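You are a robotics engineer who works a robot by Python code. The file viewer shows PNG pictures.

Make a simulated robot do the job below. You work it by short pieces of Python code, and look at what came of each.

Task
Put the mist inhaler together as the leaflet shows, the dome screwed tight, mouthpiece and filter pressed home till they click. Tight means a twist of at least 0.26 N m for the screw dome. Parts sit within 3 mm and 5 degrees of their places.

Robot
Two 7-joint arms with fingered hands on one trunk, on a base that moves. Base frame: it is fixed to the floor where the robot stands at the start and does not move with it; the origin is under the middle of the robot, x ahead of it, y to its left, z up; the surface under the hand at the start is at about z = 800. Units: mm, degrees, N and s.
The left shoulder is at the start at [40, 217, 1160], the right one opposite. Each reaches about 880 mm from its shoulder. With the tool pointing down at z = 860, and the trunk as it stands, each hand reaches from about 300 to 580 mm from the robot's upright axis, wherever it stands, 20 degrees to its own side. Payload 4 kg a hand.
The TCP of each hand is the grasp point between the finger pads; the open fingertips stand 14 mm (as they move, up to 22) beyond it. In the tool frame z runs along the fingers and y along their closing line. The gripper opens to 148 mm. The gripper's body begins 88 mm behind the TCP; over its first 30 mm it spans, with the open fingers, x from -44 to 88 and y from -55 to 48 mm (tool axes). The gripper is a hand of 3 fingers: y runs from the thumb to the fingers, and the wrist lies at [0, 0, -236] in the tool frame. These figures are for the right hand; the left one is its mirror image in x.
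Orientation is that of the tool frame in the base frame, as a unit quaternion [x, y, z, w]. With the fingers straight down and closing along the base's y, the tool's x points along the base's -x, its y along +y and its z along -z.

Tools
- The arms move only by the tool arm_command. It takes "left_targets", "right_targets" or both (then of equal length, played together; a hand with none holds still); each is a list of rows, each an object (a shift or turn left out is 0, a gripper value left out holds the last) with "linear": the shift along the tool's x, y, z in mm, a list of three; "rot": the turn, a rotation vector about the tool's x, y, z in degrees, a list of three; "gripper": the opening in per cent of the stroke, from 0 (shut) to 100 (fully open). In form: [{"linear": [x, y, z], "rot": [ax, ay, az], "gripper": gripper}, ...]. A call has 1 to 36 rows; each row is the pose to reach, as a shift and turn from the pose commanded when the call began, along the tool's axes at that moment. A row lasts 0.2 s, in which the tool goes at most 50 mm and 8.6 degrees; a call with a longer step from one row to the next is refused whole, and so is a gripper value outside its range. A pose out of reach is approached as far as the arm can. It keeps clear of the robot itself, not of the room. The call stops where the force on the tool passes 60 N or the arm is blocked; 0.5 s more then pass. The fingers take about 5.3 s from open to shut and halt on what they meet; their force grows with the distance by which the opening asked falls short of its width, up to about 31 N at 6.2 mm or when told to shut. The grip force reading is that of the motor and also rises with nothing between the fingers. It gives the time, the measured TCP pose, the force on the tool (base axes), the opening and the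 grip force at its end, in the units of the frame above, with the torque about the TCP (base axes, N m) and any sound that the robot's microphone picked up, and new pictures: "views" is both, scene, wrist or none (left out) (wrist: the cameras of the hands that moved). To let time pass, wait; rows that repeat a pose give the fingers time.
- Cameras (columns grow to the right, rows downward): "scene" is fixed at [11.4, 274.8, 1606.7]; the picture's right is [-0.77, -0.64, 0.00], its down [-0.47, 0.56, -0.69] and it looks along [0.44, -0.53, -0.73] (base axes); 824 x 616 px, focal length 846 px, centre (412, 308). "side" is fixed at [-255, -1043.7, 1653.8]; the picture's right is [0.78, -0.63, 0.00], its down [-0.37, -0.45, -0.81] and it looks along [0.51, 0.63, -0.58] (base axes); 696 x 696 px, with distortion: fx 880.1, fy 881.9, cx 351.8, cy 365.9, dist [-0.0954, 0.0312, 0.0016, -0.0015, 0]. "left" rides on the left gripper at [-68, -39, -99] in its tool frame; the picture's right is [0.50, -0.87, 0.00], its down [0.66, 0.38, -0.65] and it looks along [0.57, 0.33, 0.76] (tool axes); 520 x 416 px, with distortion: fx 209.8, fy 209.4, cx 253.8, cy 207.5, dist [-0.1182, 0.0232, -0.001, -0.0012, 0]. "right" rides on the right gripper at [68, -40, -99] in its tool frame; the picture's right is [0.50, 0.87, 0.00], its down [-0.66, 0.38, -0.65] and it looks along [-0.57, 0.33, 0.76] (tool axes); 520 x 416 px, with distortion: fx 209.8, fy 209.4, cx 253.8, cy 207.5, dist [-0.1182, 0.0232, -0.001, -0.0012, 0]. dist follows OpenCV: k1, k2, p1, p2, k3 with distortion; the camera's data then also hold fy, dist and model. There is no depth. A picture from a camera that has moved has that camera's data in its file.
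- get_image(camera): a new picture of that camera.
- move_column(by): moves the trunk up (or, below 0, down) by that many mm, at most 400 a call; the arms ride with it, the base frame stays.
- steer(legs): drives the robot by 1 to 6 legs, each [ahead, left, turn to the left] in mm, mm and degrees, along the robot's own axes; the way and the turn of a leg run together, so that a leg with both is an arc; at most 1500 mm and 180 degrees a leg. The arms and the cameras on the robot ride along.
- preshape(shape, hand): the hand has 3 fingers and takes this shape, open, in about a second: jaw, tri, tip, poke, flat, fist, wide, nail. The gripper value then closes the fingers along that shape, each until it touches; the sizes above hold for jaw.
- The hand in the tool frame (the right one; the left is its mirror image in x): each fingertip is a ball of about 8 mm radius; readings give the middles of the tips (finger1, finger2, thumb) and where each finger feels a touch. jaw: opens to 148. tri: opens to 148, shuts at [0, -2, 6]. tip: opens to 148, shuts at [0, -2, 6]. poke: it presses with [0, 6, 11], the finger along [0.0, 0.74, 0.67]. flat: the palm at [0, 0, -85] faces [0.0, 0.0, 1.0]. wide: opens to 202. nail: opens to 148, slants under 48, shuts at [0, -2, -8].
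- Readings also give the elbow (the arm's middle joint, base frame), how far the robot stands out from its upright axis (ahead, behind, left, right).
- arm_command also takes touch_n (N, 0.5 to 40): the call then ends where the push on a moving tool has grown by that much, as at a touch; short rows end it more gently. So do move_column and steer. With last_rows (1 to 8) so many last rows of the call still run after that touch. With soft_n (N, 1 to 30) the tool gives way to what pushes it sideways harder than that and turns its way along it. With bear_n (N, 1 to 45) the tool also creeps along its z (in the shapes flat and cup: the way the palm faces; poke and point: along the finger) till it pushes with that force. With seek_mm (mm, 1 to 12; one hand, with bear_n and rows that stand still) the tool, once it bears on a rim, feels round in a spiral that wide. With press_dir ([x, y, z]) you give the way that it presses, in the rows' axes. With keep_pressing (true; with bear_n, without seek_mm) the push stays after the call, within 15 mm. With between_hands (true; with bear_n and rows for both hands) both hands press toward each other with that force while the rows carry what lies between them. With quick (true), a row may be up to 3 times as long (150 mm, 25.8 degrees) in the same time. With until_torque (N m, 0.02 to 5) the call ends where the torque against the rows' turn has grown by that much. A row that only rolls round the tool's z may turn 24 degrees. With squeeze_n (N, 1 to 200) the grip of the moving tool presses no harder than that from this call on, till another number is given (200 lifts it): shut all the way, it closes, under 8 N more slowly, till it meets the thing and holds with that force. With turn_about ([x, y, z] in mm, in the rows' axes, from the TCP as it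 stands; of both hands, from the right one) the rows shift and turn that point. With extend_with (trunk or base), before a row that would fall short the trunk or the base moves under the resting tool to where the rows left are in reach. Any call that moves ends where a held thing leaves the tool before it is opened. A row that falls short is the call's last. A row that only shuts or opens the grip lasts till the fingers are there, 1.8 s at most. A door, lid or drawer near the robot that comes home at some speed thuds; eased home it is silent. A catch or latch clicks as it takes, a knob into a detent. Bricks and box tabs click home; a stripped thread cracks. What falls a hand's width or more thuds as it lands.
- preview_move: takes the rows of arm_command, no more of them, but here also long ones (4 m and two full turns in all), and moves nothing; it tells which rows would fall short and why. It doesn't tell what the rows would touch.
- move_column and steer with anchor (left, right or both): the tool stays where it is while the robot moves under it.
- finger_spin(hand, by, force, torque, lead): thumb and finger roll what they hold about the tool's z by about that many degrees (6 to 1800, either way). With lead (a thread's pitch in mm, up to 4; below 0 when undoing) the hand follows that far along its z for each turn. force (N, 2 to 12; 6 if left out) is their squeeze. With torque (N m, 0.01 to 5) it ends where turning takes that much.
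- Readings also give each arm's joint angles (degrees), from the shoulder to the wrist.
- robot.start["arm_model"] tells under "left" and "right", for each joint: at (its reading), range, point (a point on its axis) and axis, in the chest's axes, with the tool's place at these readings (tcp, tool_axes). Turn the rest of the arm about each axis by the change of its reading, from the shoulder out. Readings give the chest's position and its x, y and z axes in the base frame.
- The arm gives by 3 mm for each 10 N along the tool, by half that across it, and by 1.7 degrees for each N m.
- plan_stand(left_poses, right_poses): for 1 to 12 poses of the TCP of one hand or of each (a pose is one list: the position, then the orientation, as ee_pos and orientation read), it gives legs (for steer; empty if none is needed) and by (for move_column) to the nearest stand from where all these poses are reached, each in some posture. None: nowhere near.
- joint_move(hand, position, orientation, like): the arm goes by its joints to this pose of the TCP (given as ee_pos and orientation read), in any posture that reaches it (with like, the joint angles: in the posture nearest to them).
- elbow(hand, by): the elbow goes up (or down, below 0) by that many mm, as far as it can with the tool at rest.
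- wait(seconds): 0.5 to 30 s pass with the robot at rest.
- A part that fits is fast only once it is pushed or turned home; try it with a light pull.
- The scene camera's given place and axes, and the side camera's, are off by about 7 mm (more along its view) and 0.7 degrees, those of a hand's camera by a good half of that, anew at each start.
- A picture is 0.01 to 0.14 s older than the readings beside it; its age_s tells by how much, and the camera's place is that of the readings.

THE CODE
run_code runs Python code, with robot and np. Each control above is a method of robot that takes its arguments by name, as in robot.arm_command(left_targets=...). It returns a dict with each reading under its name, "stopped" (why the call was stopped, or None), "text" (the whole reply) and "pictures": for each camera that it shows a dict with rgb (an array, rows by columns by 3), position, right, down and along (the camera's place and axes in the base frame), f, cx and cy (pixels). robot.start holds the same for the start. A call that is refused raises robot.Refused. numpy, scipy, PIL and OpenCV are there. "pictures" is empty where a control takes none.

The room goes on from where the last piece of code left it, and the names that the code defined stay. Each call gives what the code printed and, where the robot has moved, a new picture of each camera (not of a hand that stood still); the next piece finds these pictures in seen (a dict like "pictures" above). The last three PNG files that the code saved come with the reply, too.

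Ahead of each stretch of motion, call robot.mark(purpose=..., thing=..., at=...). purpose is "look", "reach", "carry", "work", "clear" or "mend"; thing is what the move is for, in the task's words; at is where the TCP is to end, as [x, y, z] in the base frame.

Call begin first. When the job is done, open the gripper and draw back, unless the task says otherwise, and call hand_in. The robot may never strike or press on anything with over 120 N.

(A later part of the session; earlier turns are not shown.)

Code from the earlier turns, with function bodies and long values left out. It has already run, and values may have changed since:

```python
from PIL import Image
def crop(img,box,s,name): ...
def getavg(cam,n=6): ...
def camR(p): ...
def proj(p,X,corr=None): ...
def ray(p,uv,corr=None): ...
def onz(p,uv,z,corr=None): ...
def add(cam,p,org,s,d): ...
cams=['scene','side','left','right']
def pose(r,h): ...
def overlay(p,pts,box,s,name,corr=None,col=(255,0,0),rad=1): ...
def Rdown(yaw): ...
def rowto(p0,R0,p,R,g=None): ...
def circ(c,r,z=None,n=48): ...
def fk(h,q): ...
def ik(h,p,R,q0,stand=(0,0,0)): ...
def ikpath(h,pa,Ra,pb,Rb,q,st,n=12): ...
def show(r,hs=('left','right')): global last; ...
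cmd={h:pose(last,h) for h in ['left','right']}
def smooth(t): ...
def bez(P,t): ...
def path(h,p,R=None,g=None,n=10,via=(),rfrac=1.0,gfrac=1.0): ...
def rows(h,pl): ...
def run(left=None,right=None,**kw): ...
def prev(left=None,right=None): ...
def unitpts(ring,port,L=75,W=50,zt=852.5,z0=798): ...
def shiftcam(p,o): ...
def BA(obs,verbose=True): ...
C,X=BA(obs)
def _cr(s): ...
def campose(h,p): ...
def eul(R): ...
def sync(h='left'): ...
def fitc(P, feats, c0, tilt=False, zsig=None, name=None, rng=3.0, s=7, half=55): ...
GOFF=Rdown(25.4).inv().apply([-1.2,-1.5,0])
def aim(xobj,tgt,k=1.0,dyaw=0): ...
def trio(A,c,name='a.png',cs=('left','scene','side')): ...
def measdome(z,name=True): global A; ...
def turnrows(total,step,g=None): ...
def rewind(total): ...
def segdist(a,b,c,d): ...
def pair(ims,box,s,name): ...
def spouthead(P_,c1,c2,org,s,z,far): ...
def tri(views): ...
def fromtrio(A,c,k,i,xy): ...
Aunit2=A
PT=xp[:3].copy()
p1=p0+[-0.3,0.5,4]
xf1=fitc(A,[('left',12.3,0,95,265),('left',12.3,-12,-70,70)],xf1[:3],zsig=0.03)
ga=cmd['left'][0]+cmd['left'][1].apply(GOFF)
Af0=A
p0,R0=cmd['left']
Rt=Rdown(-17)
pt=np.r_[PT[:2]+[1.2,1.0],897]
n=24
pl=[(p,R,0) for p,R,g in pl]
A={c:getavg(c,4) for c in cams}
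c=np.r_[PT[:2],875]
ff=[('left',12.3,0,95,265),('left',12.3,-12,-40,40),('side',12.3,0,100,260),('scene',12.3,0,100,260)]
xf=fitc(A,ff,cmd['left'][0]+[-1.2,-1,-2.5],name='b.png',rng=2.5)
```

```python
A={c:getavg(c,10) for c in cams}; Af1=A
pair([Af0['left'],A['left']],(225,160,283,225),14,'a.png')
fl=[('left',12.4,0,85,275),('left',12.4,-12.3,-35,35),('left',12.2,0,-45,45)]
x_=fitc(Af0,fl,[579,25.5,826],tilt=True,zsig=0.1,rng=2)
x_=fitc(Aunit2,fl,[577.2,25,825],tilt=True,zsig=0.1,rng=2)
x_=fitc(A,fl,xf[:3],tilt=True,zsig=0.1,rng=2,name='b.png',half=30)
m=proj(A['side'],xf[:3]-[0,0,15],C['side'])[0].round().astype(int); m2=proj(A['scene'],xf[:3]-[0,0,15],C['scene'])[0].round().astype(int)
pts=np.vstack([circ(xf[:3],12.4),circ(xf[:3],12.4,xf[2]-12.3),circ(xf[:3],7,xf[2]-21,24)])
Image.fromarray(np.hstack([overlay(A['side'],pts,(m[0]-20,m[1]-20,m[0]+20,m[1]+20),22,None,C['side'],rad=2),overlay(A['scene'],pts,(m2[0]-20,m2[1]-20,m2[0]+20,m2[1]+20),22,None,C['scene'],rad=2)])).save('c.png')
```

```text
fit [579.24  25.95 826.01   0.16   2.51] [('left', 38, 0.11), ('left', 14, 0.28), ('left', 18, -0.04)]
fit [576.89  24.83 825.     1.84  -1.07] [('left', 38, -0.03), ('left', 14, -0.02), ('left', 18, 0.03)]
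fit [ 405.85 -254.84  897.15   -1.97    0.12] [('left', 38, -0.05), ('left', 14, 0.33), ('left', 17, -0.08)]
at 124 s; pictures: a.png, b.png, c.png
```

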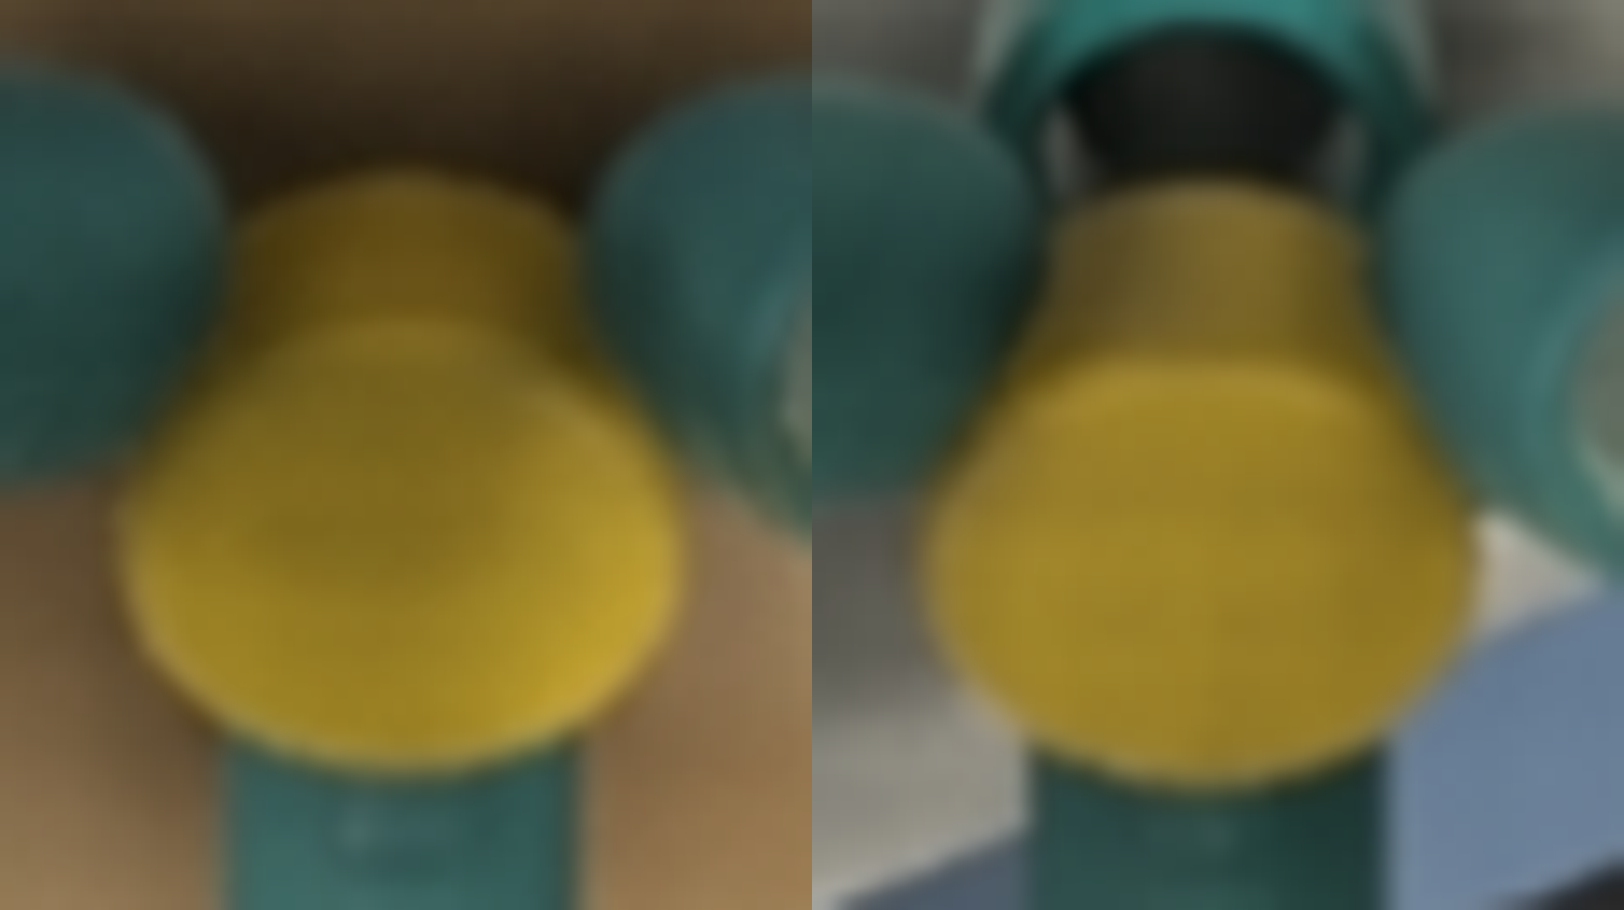

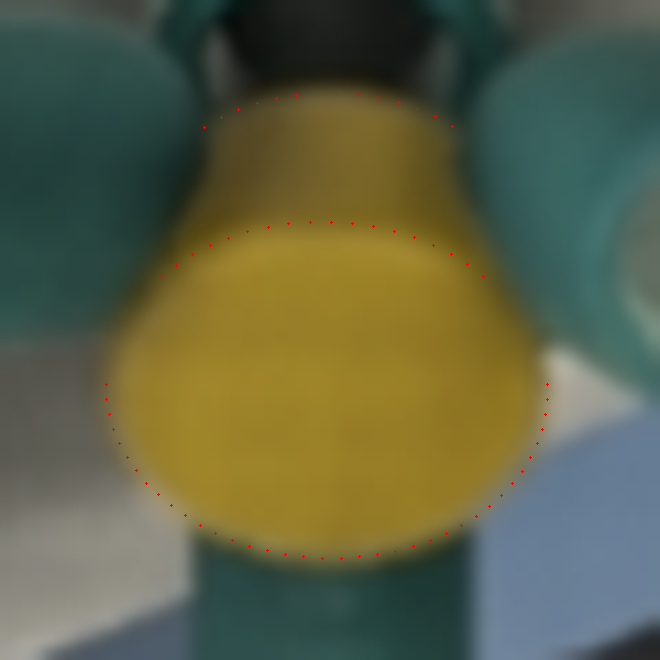

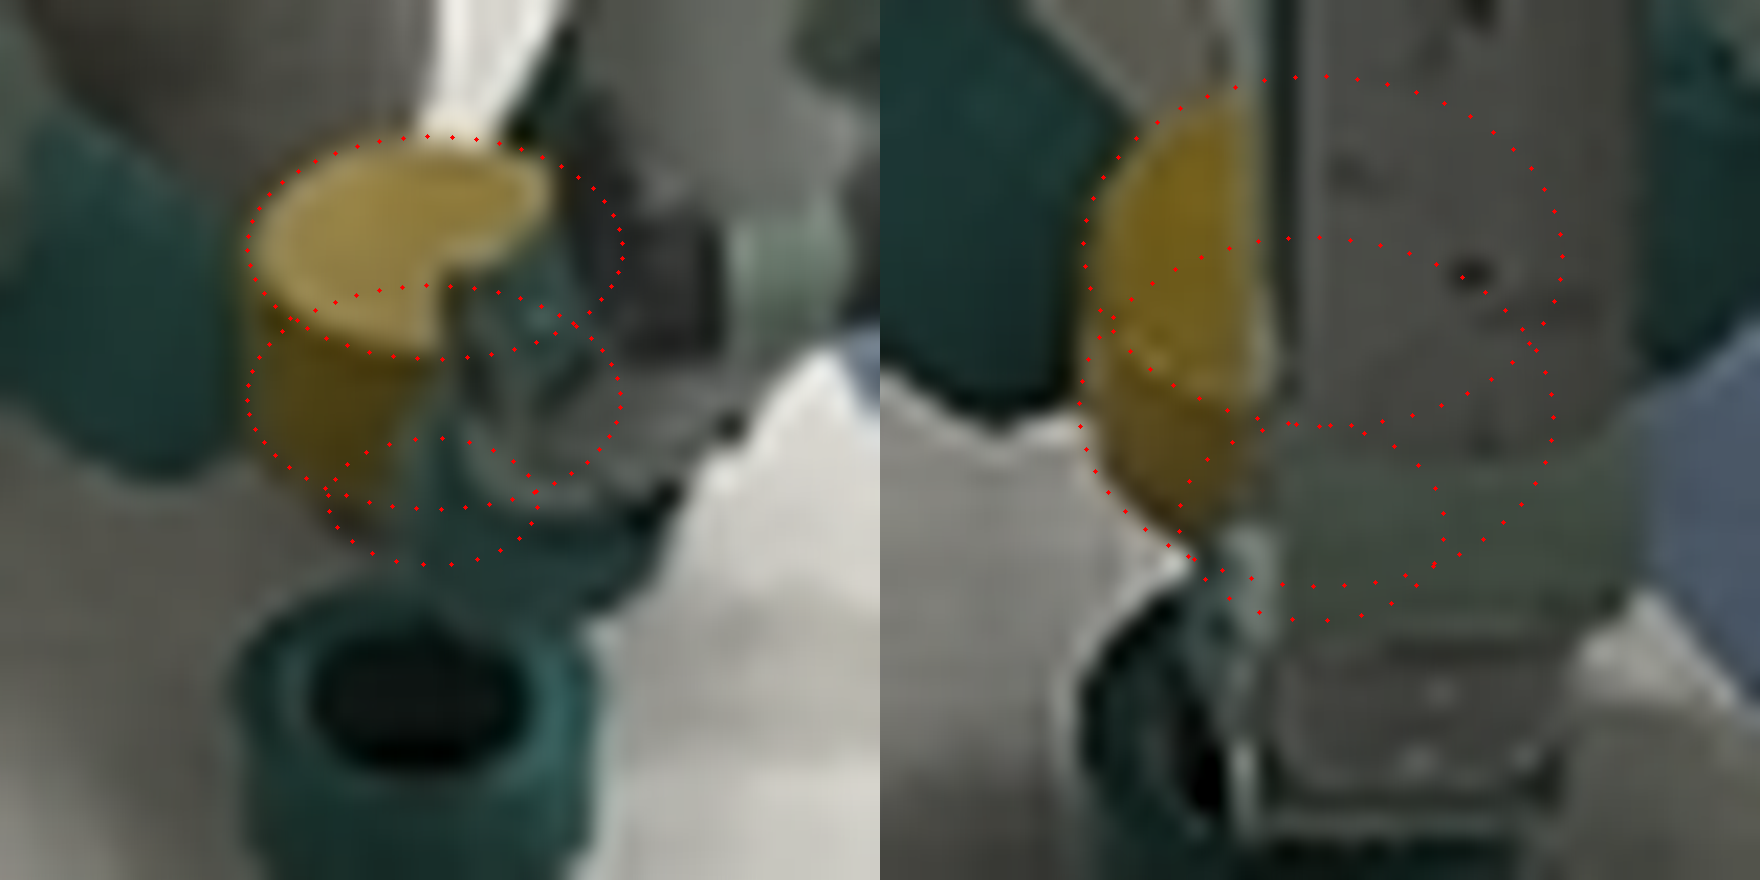

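```python
p0,R0=cmd['left']; pt=p0+[-0.8,0.4,-11.5]
r=run(path('left',pt,None,None,4,via=[pt+[0,0,6]]))
A={c:getavg(c,5) for c in cams}; sync()
ff2=[('side',12.3,0,150,265),('side',12.3,0,-80,-10),('scene',12.3,0,205,268),('left',12.4,0,85,275),('left',12.4,-12.3,-35,35)]
xf=fitc(A,ff2,np.r_[PT[:2],885.6],name='b.png',rng=2.5)
xl=fitc(A,fl[:2],xf[:3],zsig=0.02,rng=2)
xpl=fitc(A,[('left',12.2,-10,-50,50)],PT,zsig=0.02,rng=2.5)
print(PT-xf[:3],xpl-xl); trio(A,c,'a.png')
```

```text
t 125.0 stopped None
  left [ 404.9 -252.8  886.1] yaw,ty,tx [-17.02  -0.06  -0.36] F [-0.8, 0.5, -1.0] T [-0.01, 0.02, 0.02] open 21.3 gf 27.5
     tips [[-15.2, 8.9, 4.5], [14.1, 9.0, 5.1], [-0.1, -16.0, 4.8]] q [99.1, -13.4, -108.6, 78.1, -101.3, 84.9, -43.4]
  * left_touch [[-10.7, 5.7, 4.1], [9.2, 7.1, 4.7], [1.0, -11.9, 4.9]]
  * left joints allow a turn about the tool's z of [120.0, -240.0]
sync left [ 405.72 -253.49  886.23] [-16.99   0.04  -0.3 ]
fit [ 404.53 -253.93  885.81    0.      0.  ] [('side', 22, -0.55), ('side', 14, -0.21), ('scene', 12, -0.27), ('left', 37, 0.07), ('left', 13, 0.06)]
fit [ 404.52 -253.85  885.81    0.      0.  ] [('left', 37, -0.01), ('left', 13, 0.17)]
fit [ 405.04 -253.93  860.76   -0.     -0.  ] [('left', 20, 0.0)]
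[  0.7   -1.09 -25.05] [  0.53  -0.08 -25.05  -0.    -0.  ]
at 125 s; pictures: scene, left, side, b.png, a.png
```

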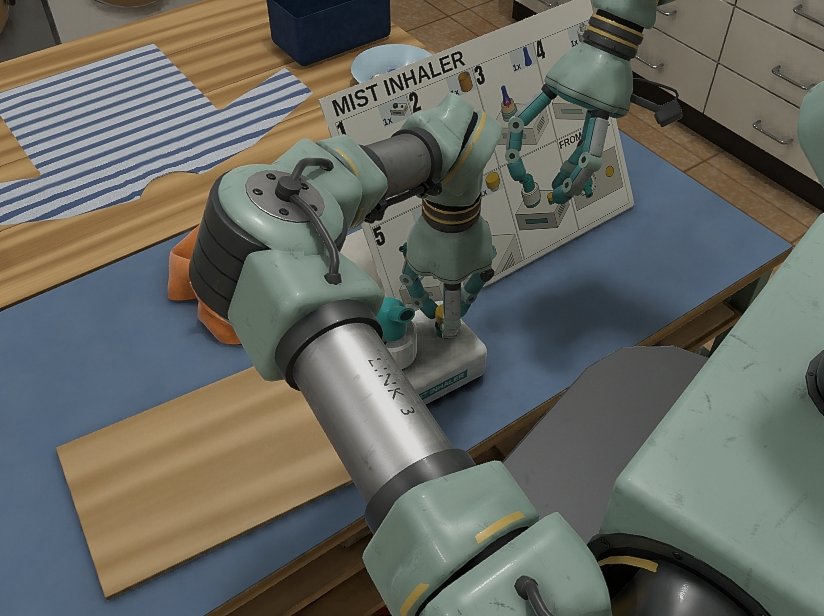

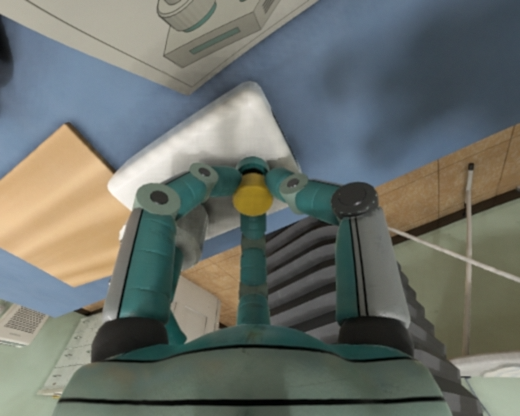

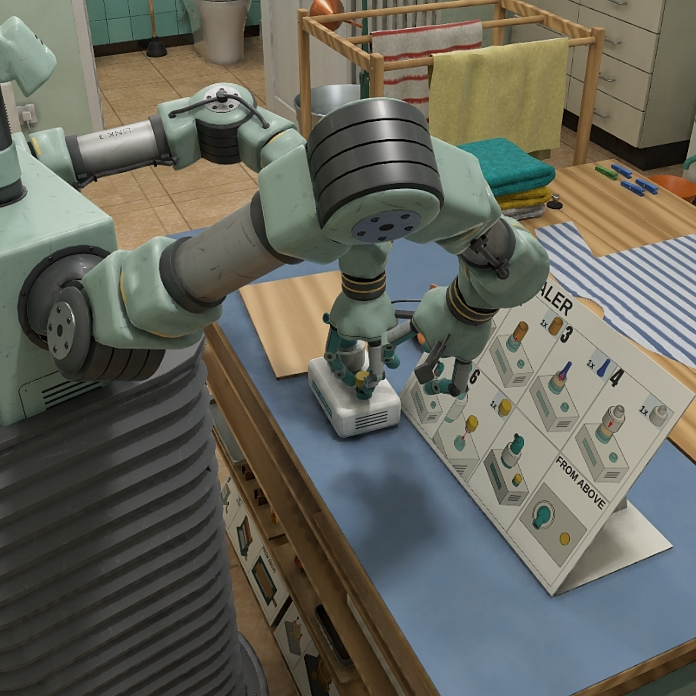

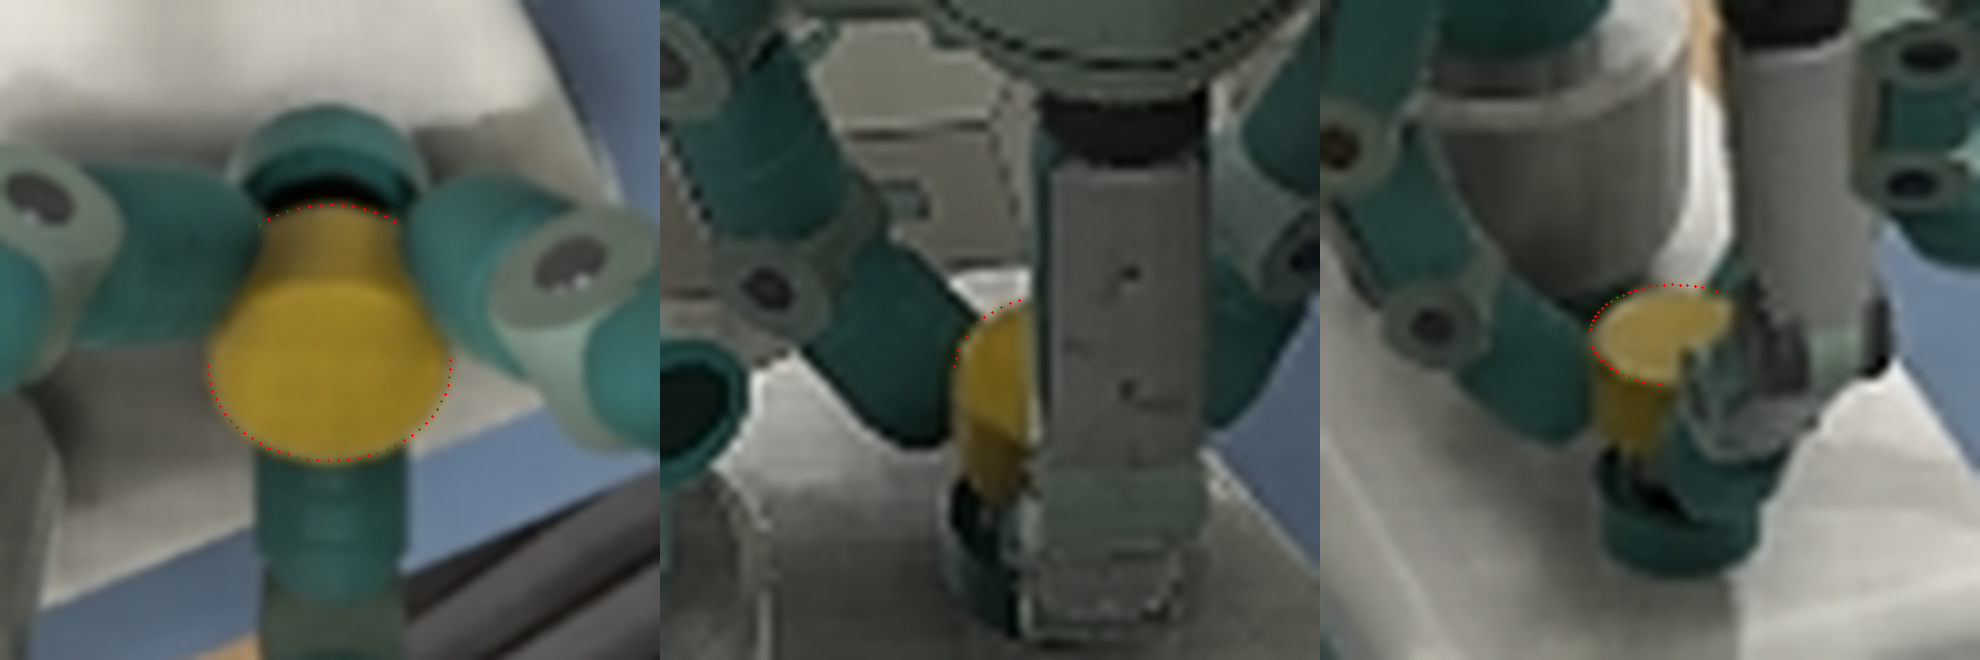

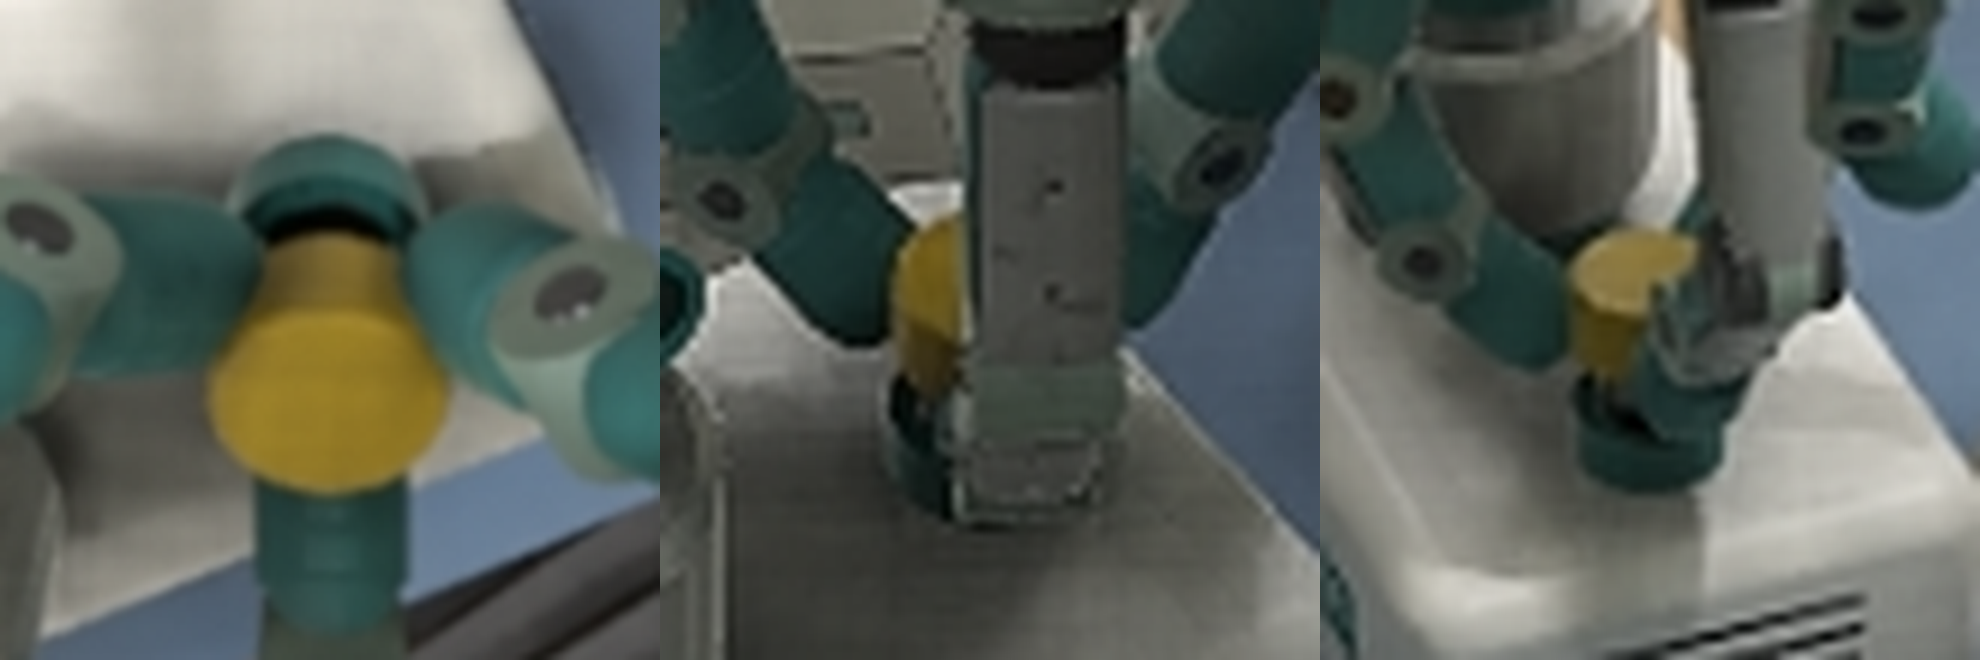

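```python
p0,R0=cmd['left']
robot.mark(purpose='work',thing='filter',at=list(p0-[0,0,13]))
r=run([(p0+[0.2,-0.1,0],R0,None)]*6,bear_n=5)
A={c:getavg(c,4) for c in cams}; sync(); trio(A,c,'a.png')
```

```text
t 126.4 stopped None
  left [ 406.1 -253.4  878. ] yaw,ty,tx [-16.91  -0.06  -0.36] F [1.9, -0.7, 0.0] T [-0.03, -0.01, 0.0] open 21.4 gf 28.5
     tips [[-15.2, 8.9, 4.5], [14.1, 9.0, 5.1], [-0.1, -16.0, 4.8]] q [98.3, -13.5, -109.1, 78.0, -101.8, 84.2, -42.9]
  * left_mean force [0.75, -0.43, 0.58]
  * left_touch [[-11.4, 6.2, 5.1], [9.9, 6.8, 5.4], [0.1, -11.7, 5.3]]
  * right_mean force [-0.04, 0.07, -0.01]
  * left joints allow a turn about the tool's z of [120.0, -240.0]
sync left [ 405.71 -253.13  877.2 ] [-16.81  -0.12  -0.29]
at 126 s; pictures: scene, left, side, a.png
```

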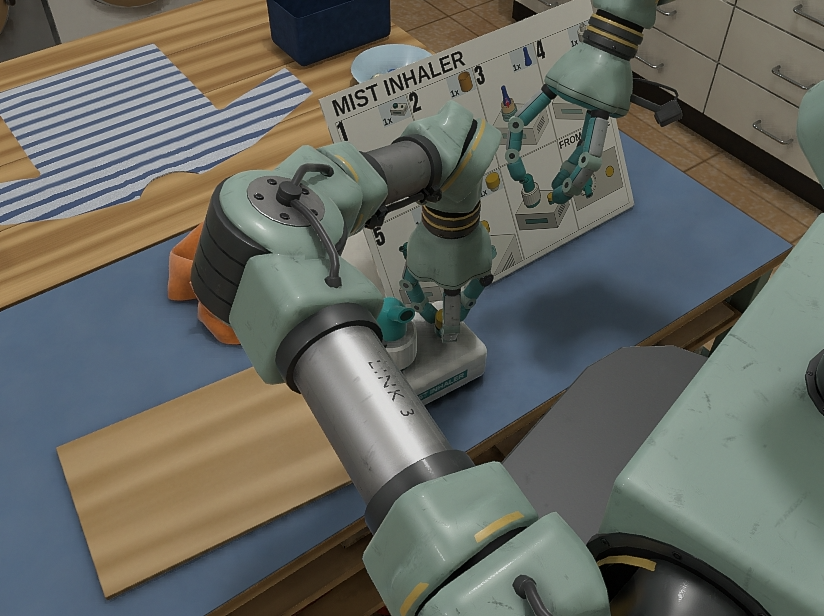

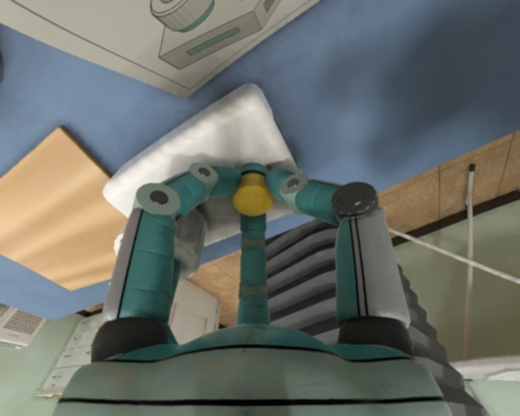

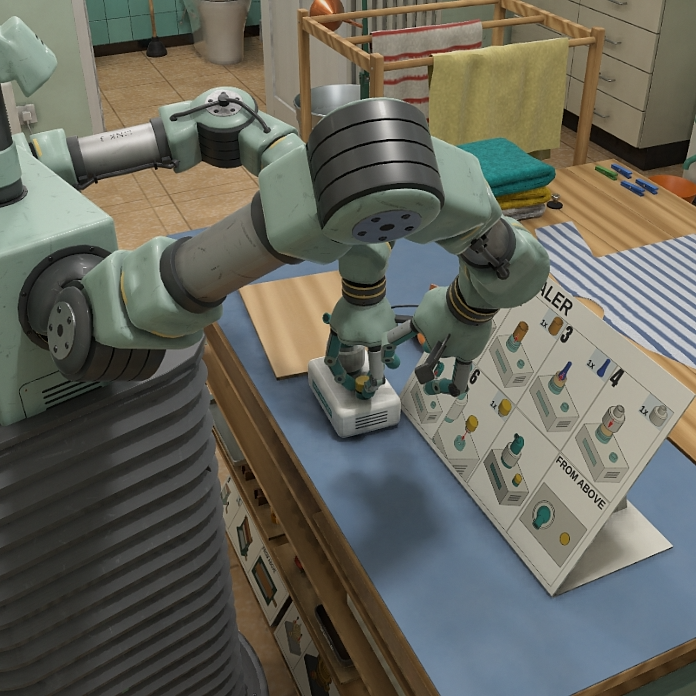

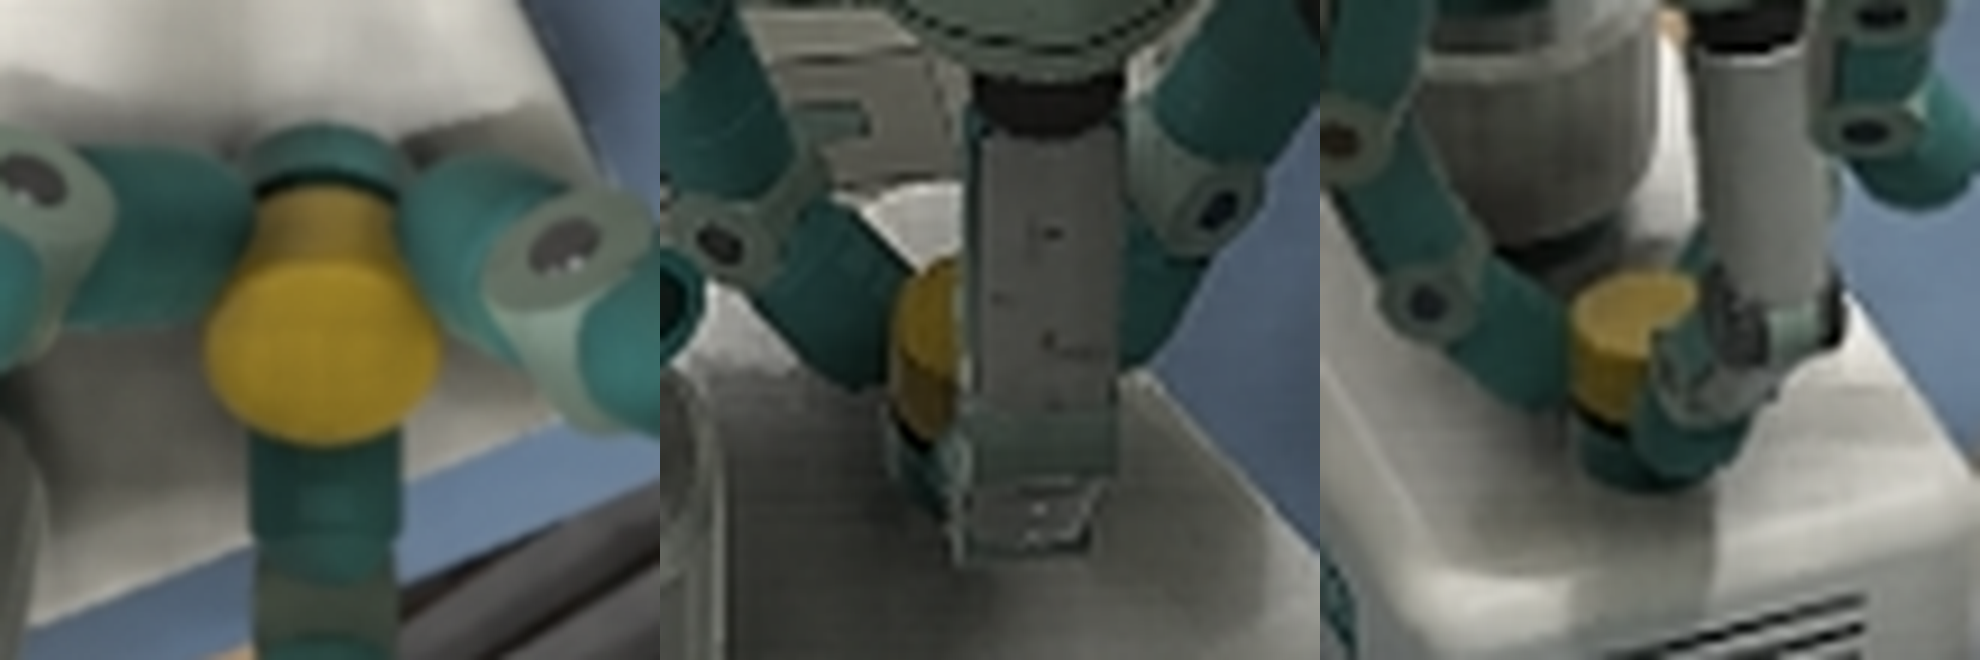

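```python
p0,R0=cmd['left']
r=run([(p0+[0.3,-0.1,0],R0,None)]*7,bear_n=16)
A={c:getavg(c,4) for c in cams}; sync(); trio(A,c,'a.png')
```

```text
t 128.1 stopped None
  left [ 404.8 -252.9  873.3] yaw,ty,tx [-17.02  -0.29  -0.39] F [0.5, 0.3, 16.9] T [0.03, -0.02, -0.04] open 22.4 gf 28.2
     tips [[-15.2, 8.9, 4.5], [14.1, 9.0, 5.1], [-0.4, -15.6, 3.7]] q [97.6, -13.7, -109.5, 77.3, -102.1, 83.8, -43.0]
  * left_mean force [0.5, 0.51, 14.34]
  * left_touch [[-11.0, 5.5, 4.8], [9.7, 6.5, 5.1], [0.1, -11.7, 5.0]]
  * right_mean force [0.22, 0.04, -0.03]
  * left joints allow a turn about the tool's z of [120.0, -240.0]
  * heard snap
sync left [ 405.27 -254.89  872.12] [-16.92  -0.26  -0.45]
at 128 s; pictures: scene, left, side, a.png
```

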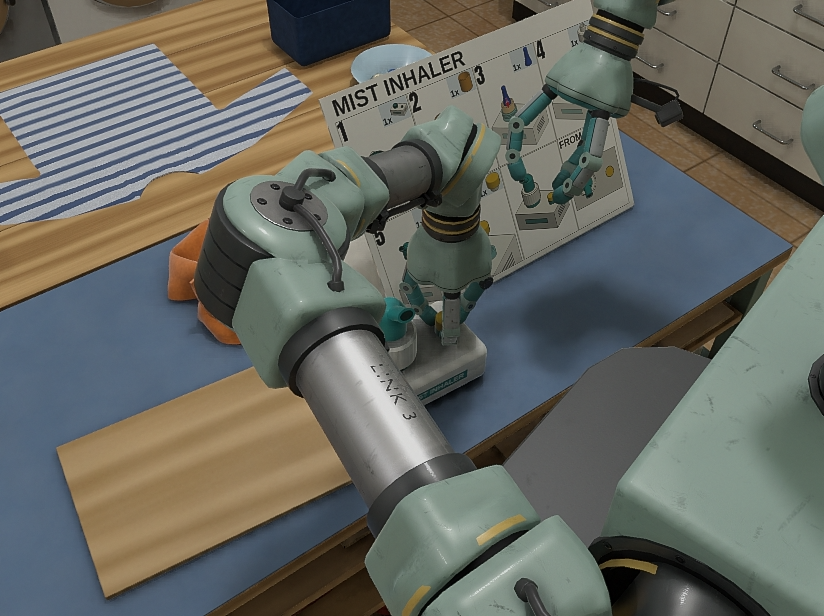

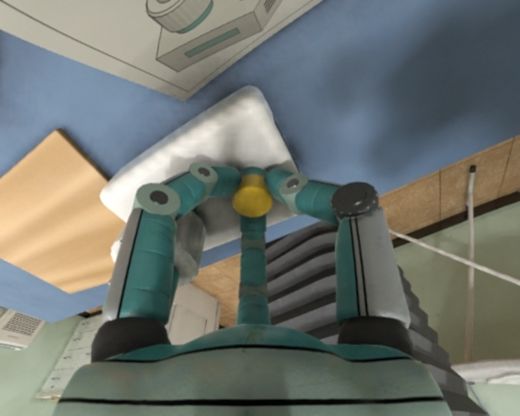

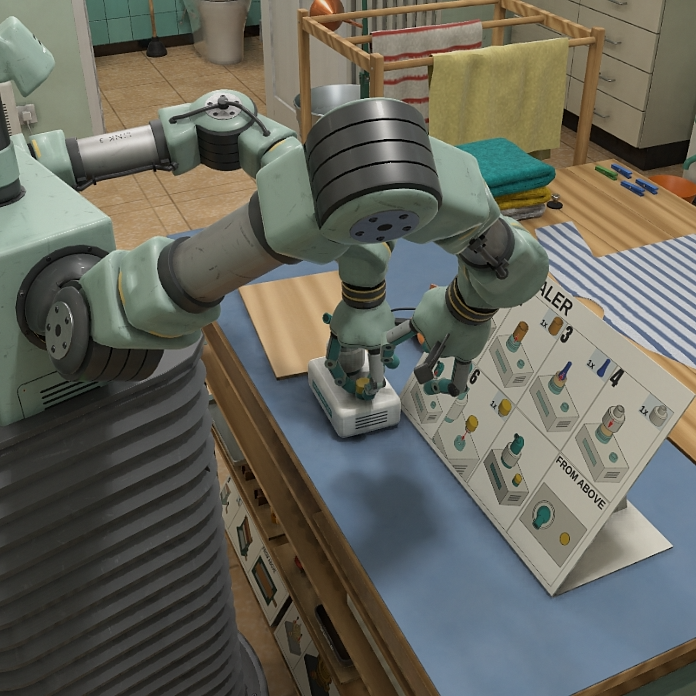

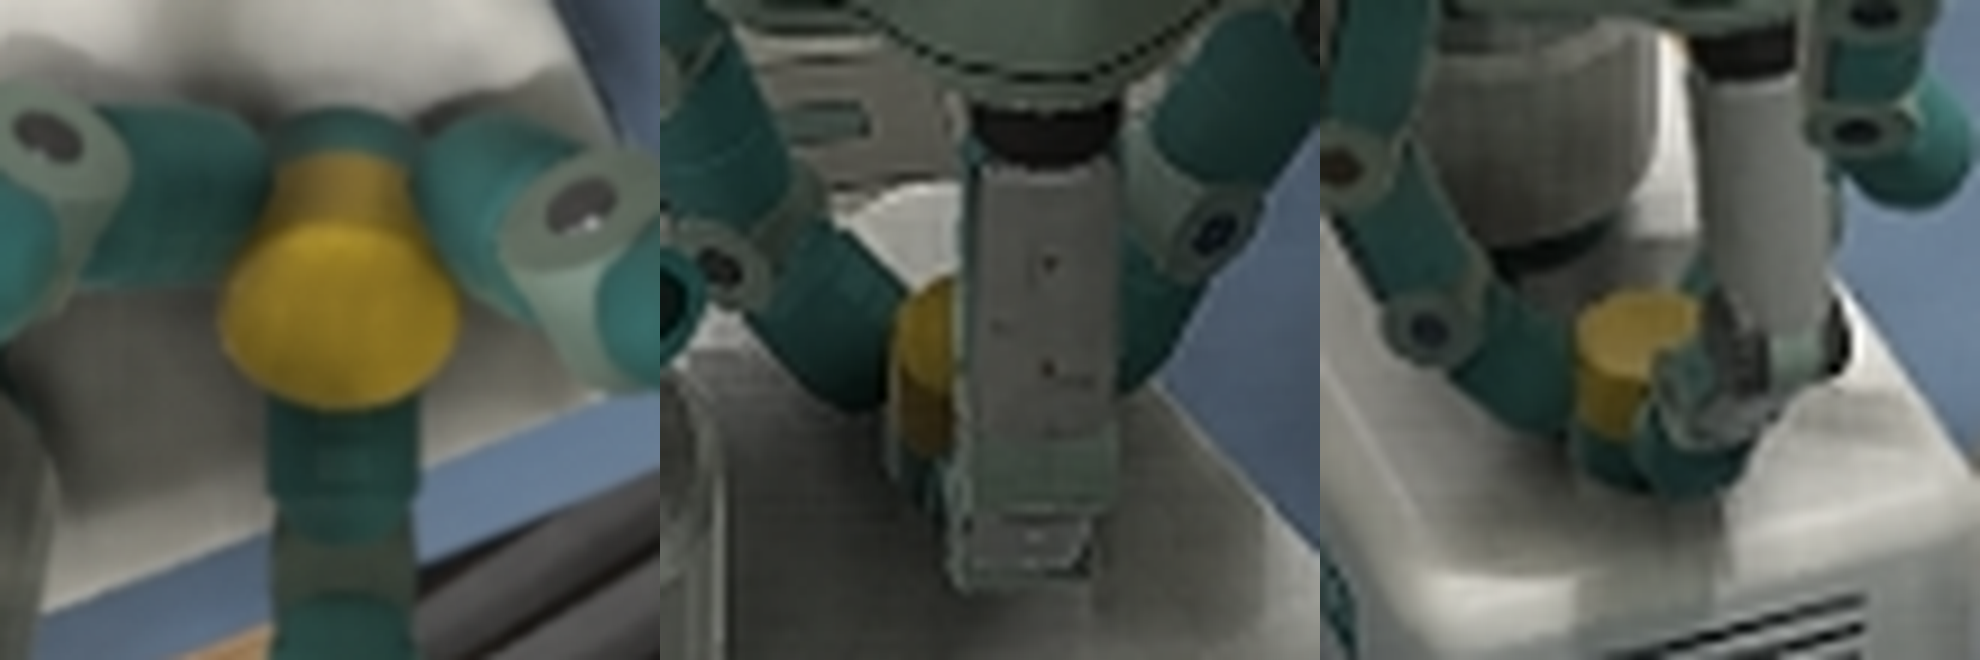

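```python
p0,R0=cmd['left']
r=run([(p0,R0,None)]*5,bear_n=3,press_dir=[0,0,-1])
A={c:getavg(c,3) for c in cams}; sync(); trio(A,c,'a.png')
```

```text
t 129.5 stopped None
  left [ 404.7 -253.6  878.9] yaw,ty,tx [-16.91   0.03  -0.23] F [-0.4, 0.3, 0.2] T [0.0, -0.03, 0.02] open 21.8 gf 28.1
     tips [[-15.2, 8.9, 4.5], [14.1, 9.0, 5.1], [-0.2, -16.0, 5.3]] q [98.5, -13.5, -109.1, 77.8, -101.5, 84.4, -43.2]
  * left_mean force [0.3, 0.04, 2.48]
  * left_touch [[-11.1, 5.8, 5.1], [10.0, 7.7, 5.0], [0.0, -12.4, 5.5]]
  * right_mean force [-0.12, 0.08, -0.11]
  * left joints allow a turn about the tool's z of [130.0, -240.0]
  * heard pop
sync left [ 405.44 -254.54  878.69] [-16.85   0.01  -0.32]
at 130 s; pictures: scene, left, side, a.png
```

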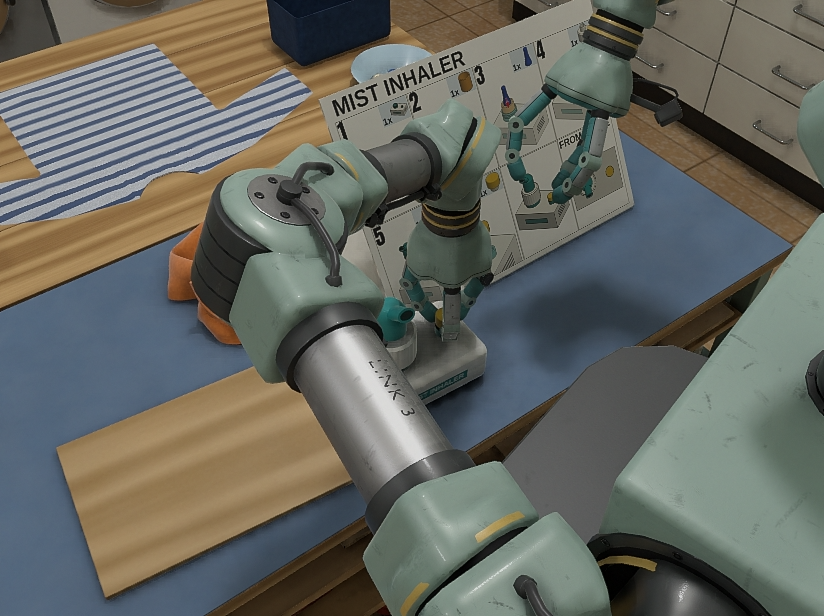

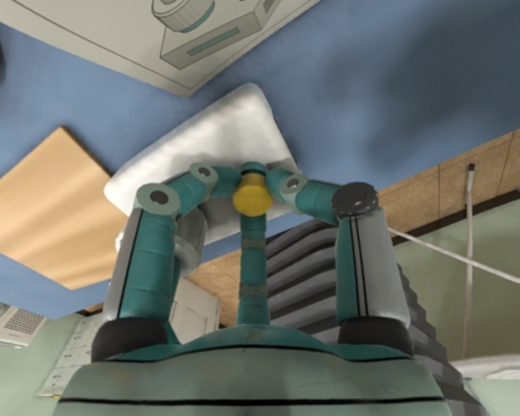

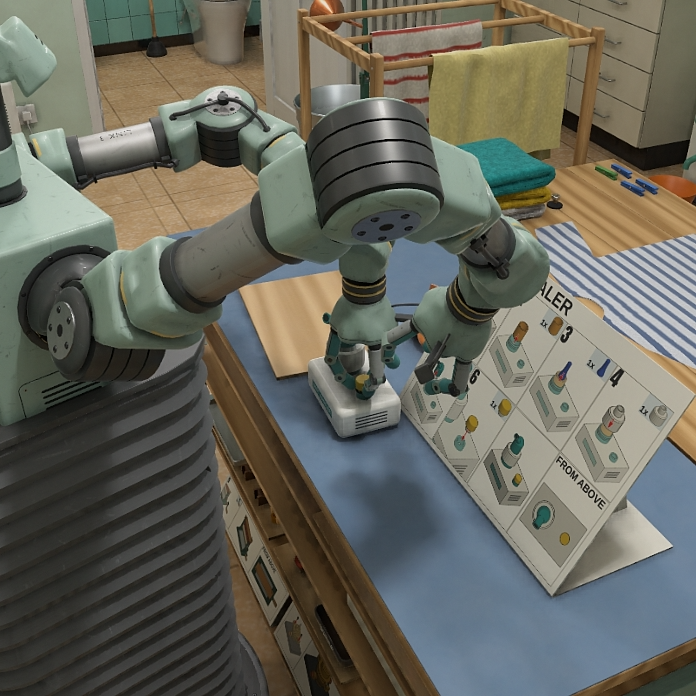

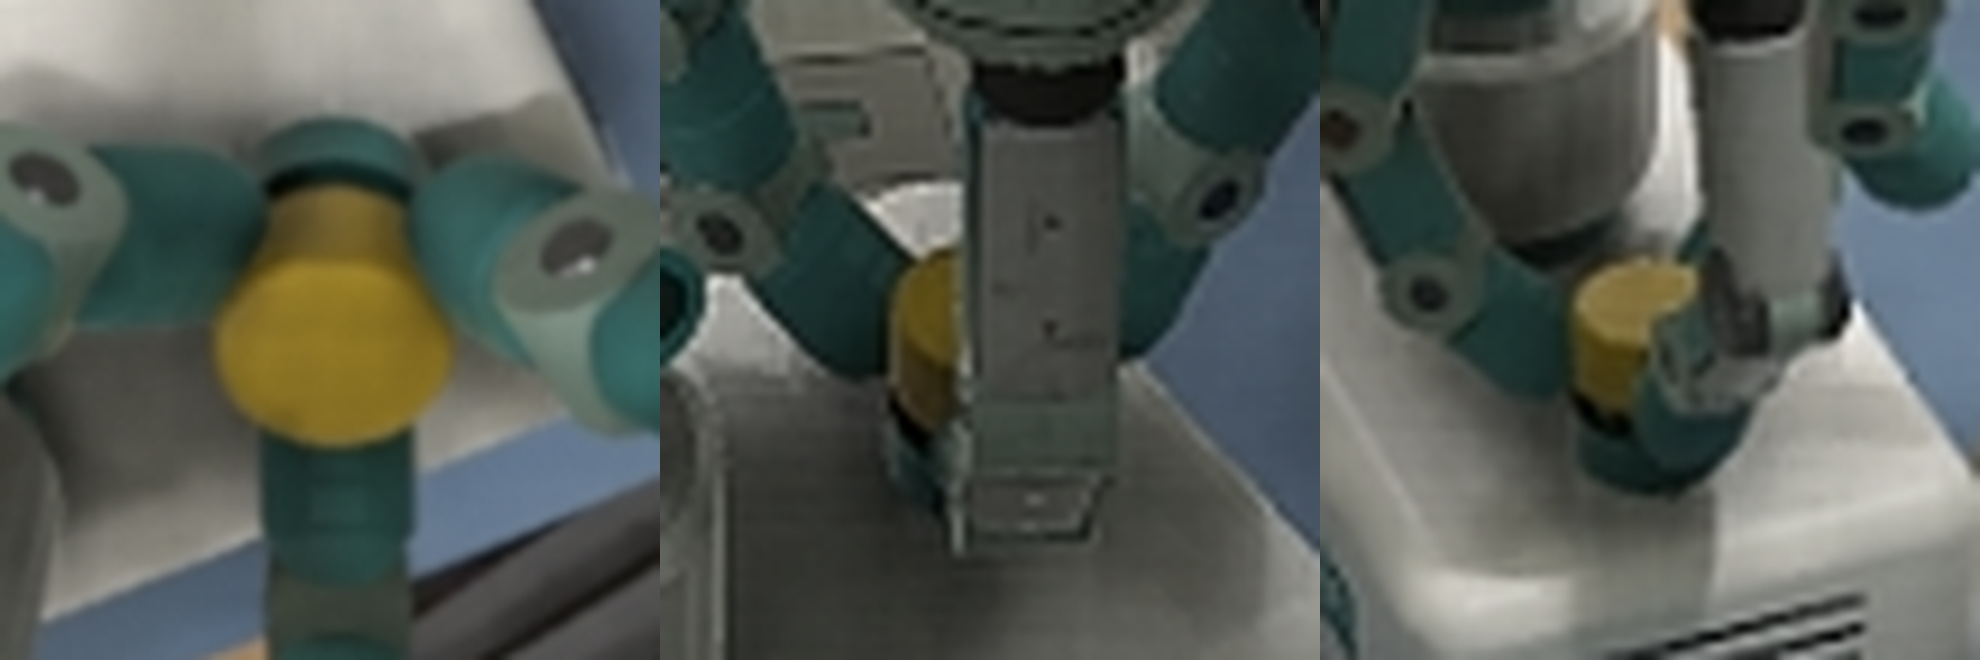

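```python
p0,R0=cmd['left']
robot.mark(purpose='work',thing='filter',at=list(p0+[0,0,8]))
r=run(path('left',p0+[0,0,8],None,None,3))
A={c:getavg(c,4) for c in cams}; sync()
xf=fitc(A,ff2,np.r_[PT[:2],cmd['left'][0][2]-0.3],rng=2.5)
xl=fitc(A,fl[:2],xf[:3],zsig=0.02,rng=2)
xpl=fitc(A,[('left',12.2,-10,-50,50)],PT,zsig=0.02,rng=2.5)
d=((PT-xf[:3])+(xpl-xl)[:3])/2*[1,1,0]; print(PT-xf[:3],xpl-xl); trio(A,c,'a.png')
if np.linalg.norm(d)<1.6:
    p0,R0=cmd['left']
    robot.mark(purpose='work',thing='filter',at=list(p0-[0,0,14]))
    r=run([(p0+0.5*d,R0,None)]*5,bear_n=5); sync()
    if cmd['left'][0][2]<880.5:
        p0,R0=cmd['left']
        r=run([(p0,R0,None)]*7,bear_n=20)
        A={c:getavg(c,4) for c in cams}; sync(); trio(A,c,'b.png')
```

```text
t 130.5 stopped None
  left [ 405.  -253.7  888.6] yaw,ty,tx [-16.91   0.03  -0.23] F [0.3, -0.9, -0.7] T [-0.03, 0.0, -0.02] open 21.8 gf 27.7
     tips [[-15.2, 8.9, 4.5], [14.1, 9.0, 5.1], [-0.2, -16.0, 5.3]] q [99.4, -13.4, -108.6, 78.0, -101.0, 85.0, -43.6]
  * left_touch [[-11.5, 5.3, 5.3], [10.2, 7.4, 4.5], [0.4, -12.2, 5.2]]
  * left joints allow a turn about the tool's z of [120.0, -240.0]
sync left [ 405.27 -253.17  888.5 ] [-16.8   -0.15  -0.25]
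fit [ 404.56 -253.98  888.87   -0.      0.  ] [('side', 21, -1.01), ('side', 14, -0.24), ('scene', 11, 0.11), ('left', 38, -0.14), ('left', 11, -0.13)]
fit [ 404.5  -253.9   888.87    0.      0.  ] [('left', 38, -0.23), ('left', 11, 0.01)]
fit [ 404.08 -253.34  860.76   -0.     -0.  ] [('left', 20, 0.01)]
[  0.68  -1.04 -28.11] [ -0.42   0.57 -28.11  -0.    -0.  ]
t 131.8 stopped None
  left [ 405.7 -253.6  879.8] yaw,ty,tx [-16.91   0.03  -0.23] F [0.3, 0.1, -1.0] T [0.0, -0.03, 0.02] open 21.8 gf 28.4
     tips [[-15.2, 8.9, 4.5], [14.1, 9.0, 5.1], [-0.2, -16.0, 5.3]] q [98.6, -13.5, -109.1, 77.9, -101.4, 84.3, -43.2]
  * left_mean force [0.27, 0.13, 0.06]
  * left_touch [[-10.6, 5.5, 4.8], [10.0, 7.4, 5.1], [0.1, -12.5, 4.8]]
  * right_mean force [-0.09, 0.24, 0.25]
  * left joints allow a turn about the tool's z of [120.0, -240.0]
sync left [ 405.55 -253.94  880.1 ] [-16.97  -0.05  -0.15]
t 133.5 stopped None
  left [ 405.6 -253.4  872. ] yaw,ty,tx [-16.8   -0.29  -0.39] F [-0.2, 1.4, 19.3] T [0.01, 0.01, 0.0] open 22.4 gf 27.5
     tips [[-15.2, 8.9, 4.5], [15.1, 8.1, 4.3], [-0.2, -15.5, 3.9]] q [97.6, -13.8, -109.6, 77.2, -101.9, 83.6, -43.1]
  * left_mean force [-0.26, 0.57, 13.91]
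  * left_touch [[-10.8, 6.3, 4.4], [10.8, 6.4, 5.8], [-0.1, -12.3, 5.3]]
  * right_mean force [-0.03, -0.13, 0.15]
  * left joints allow a turn about the tool's z of [120.0, -240.0]
  * heard snap
sync left [ 406.06 -254.88  873.01] [-16.77  -0.34  -0.47]
at 134 s; pictures: scene, left, side, a.png, b.png
```

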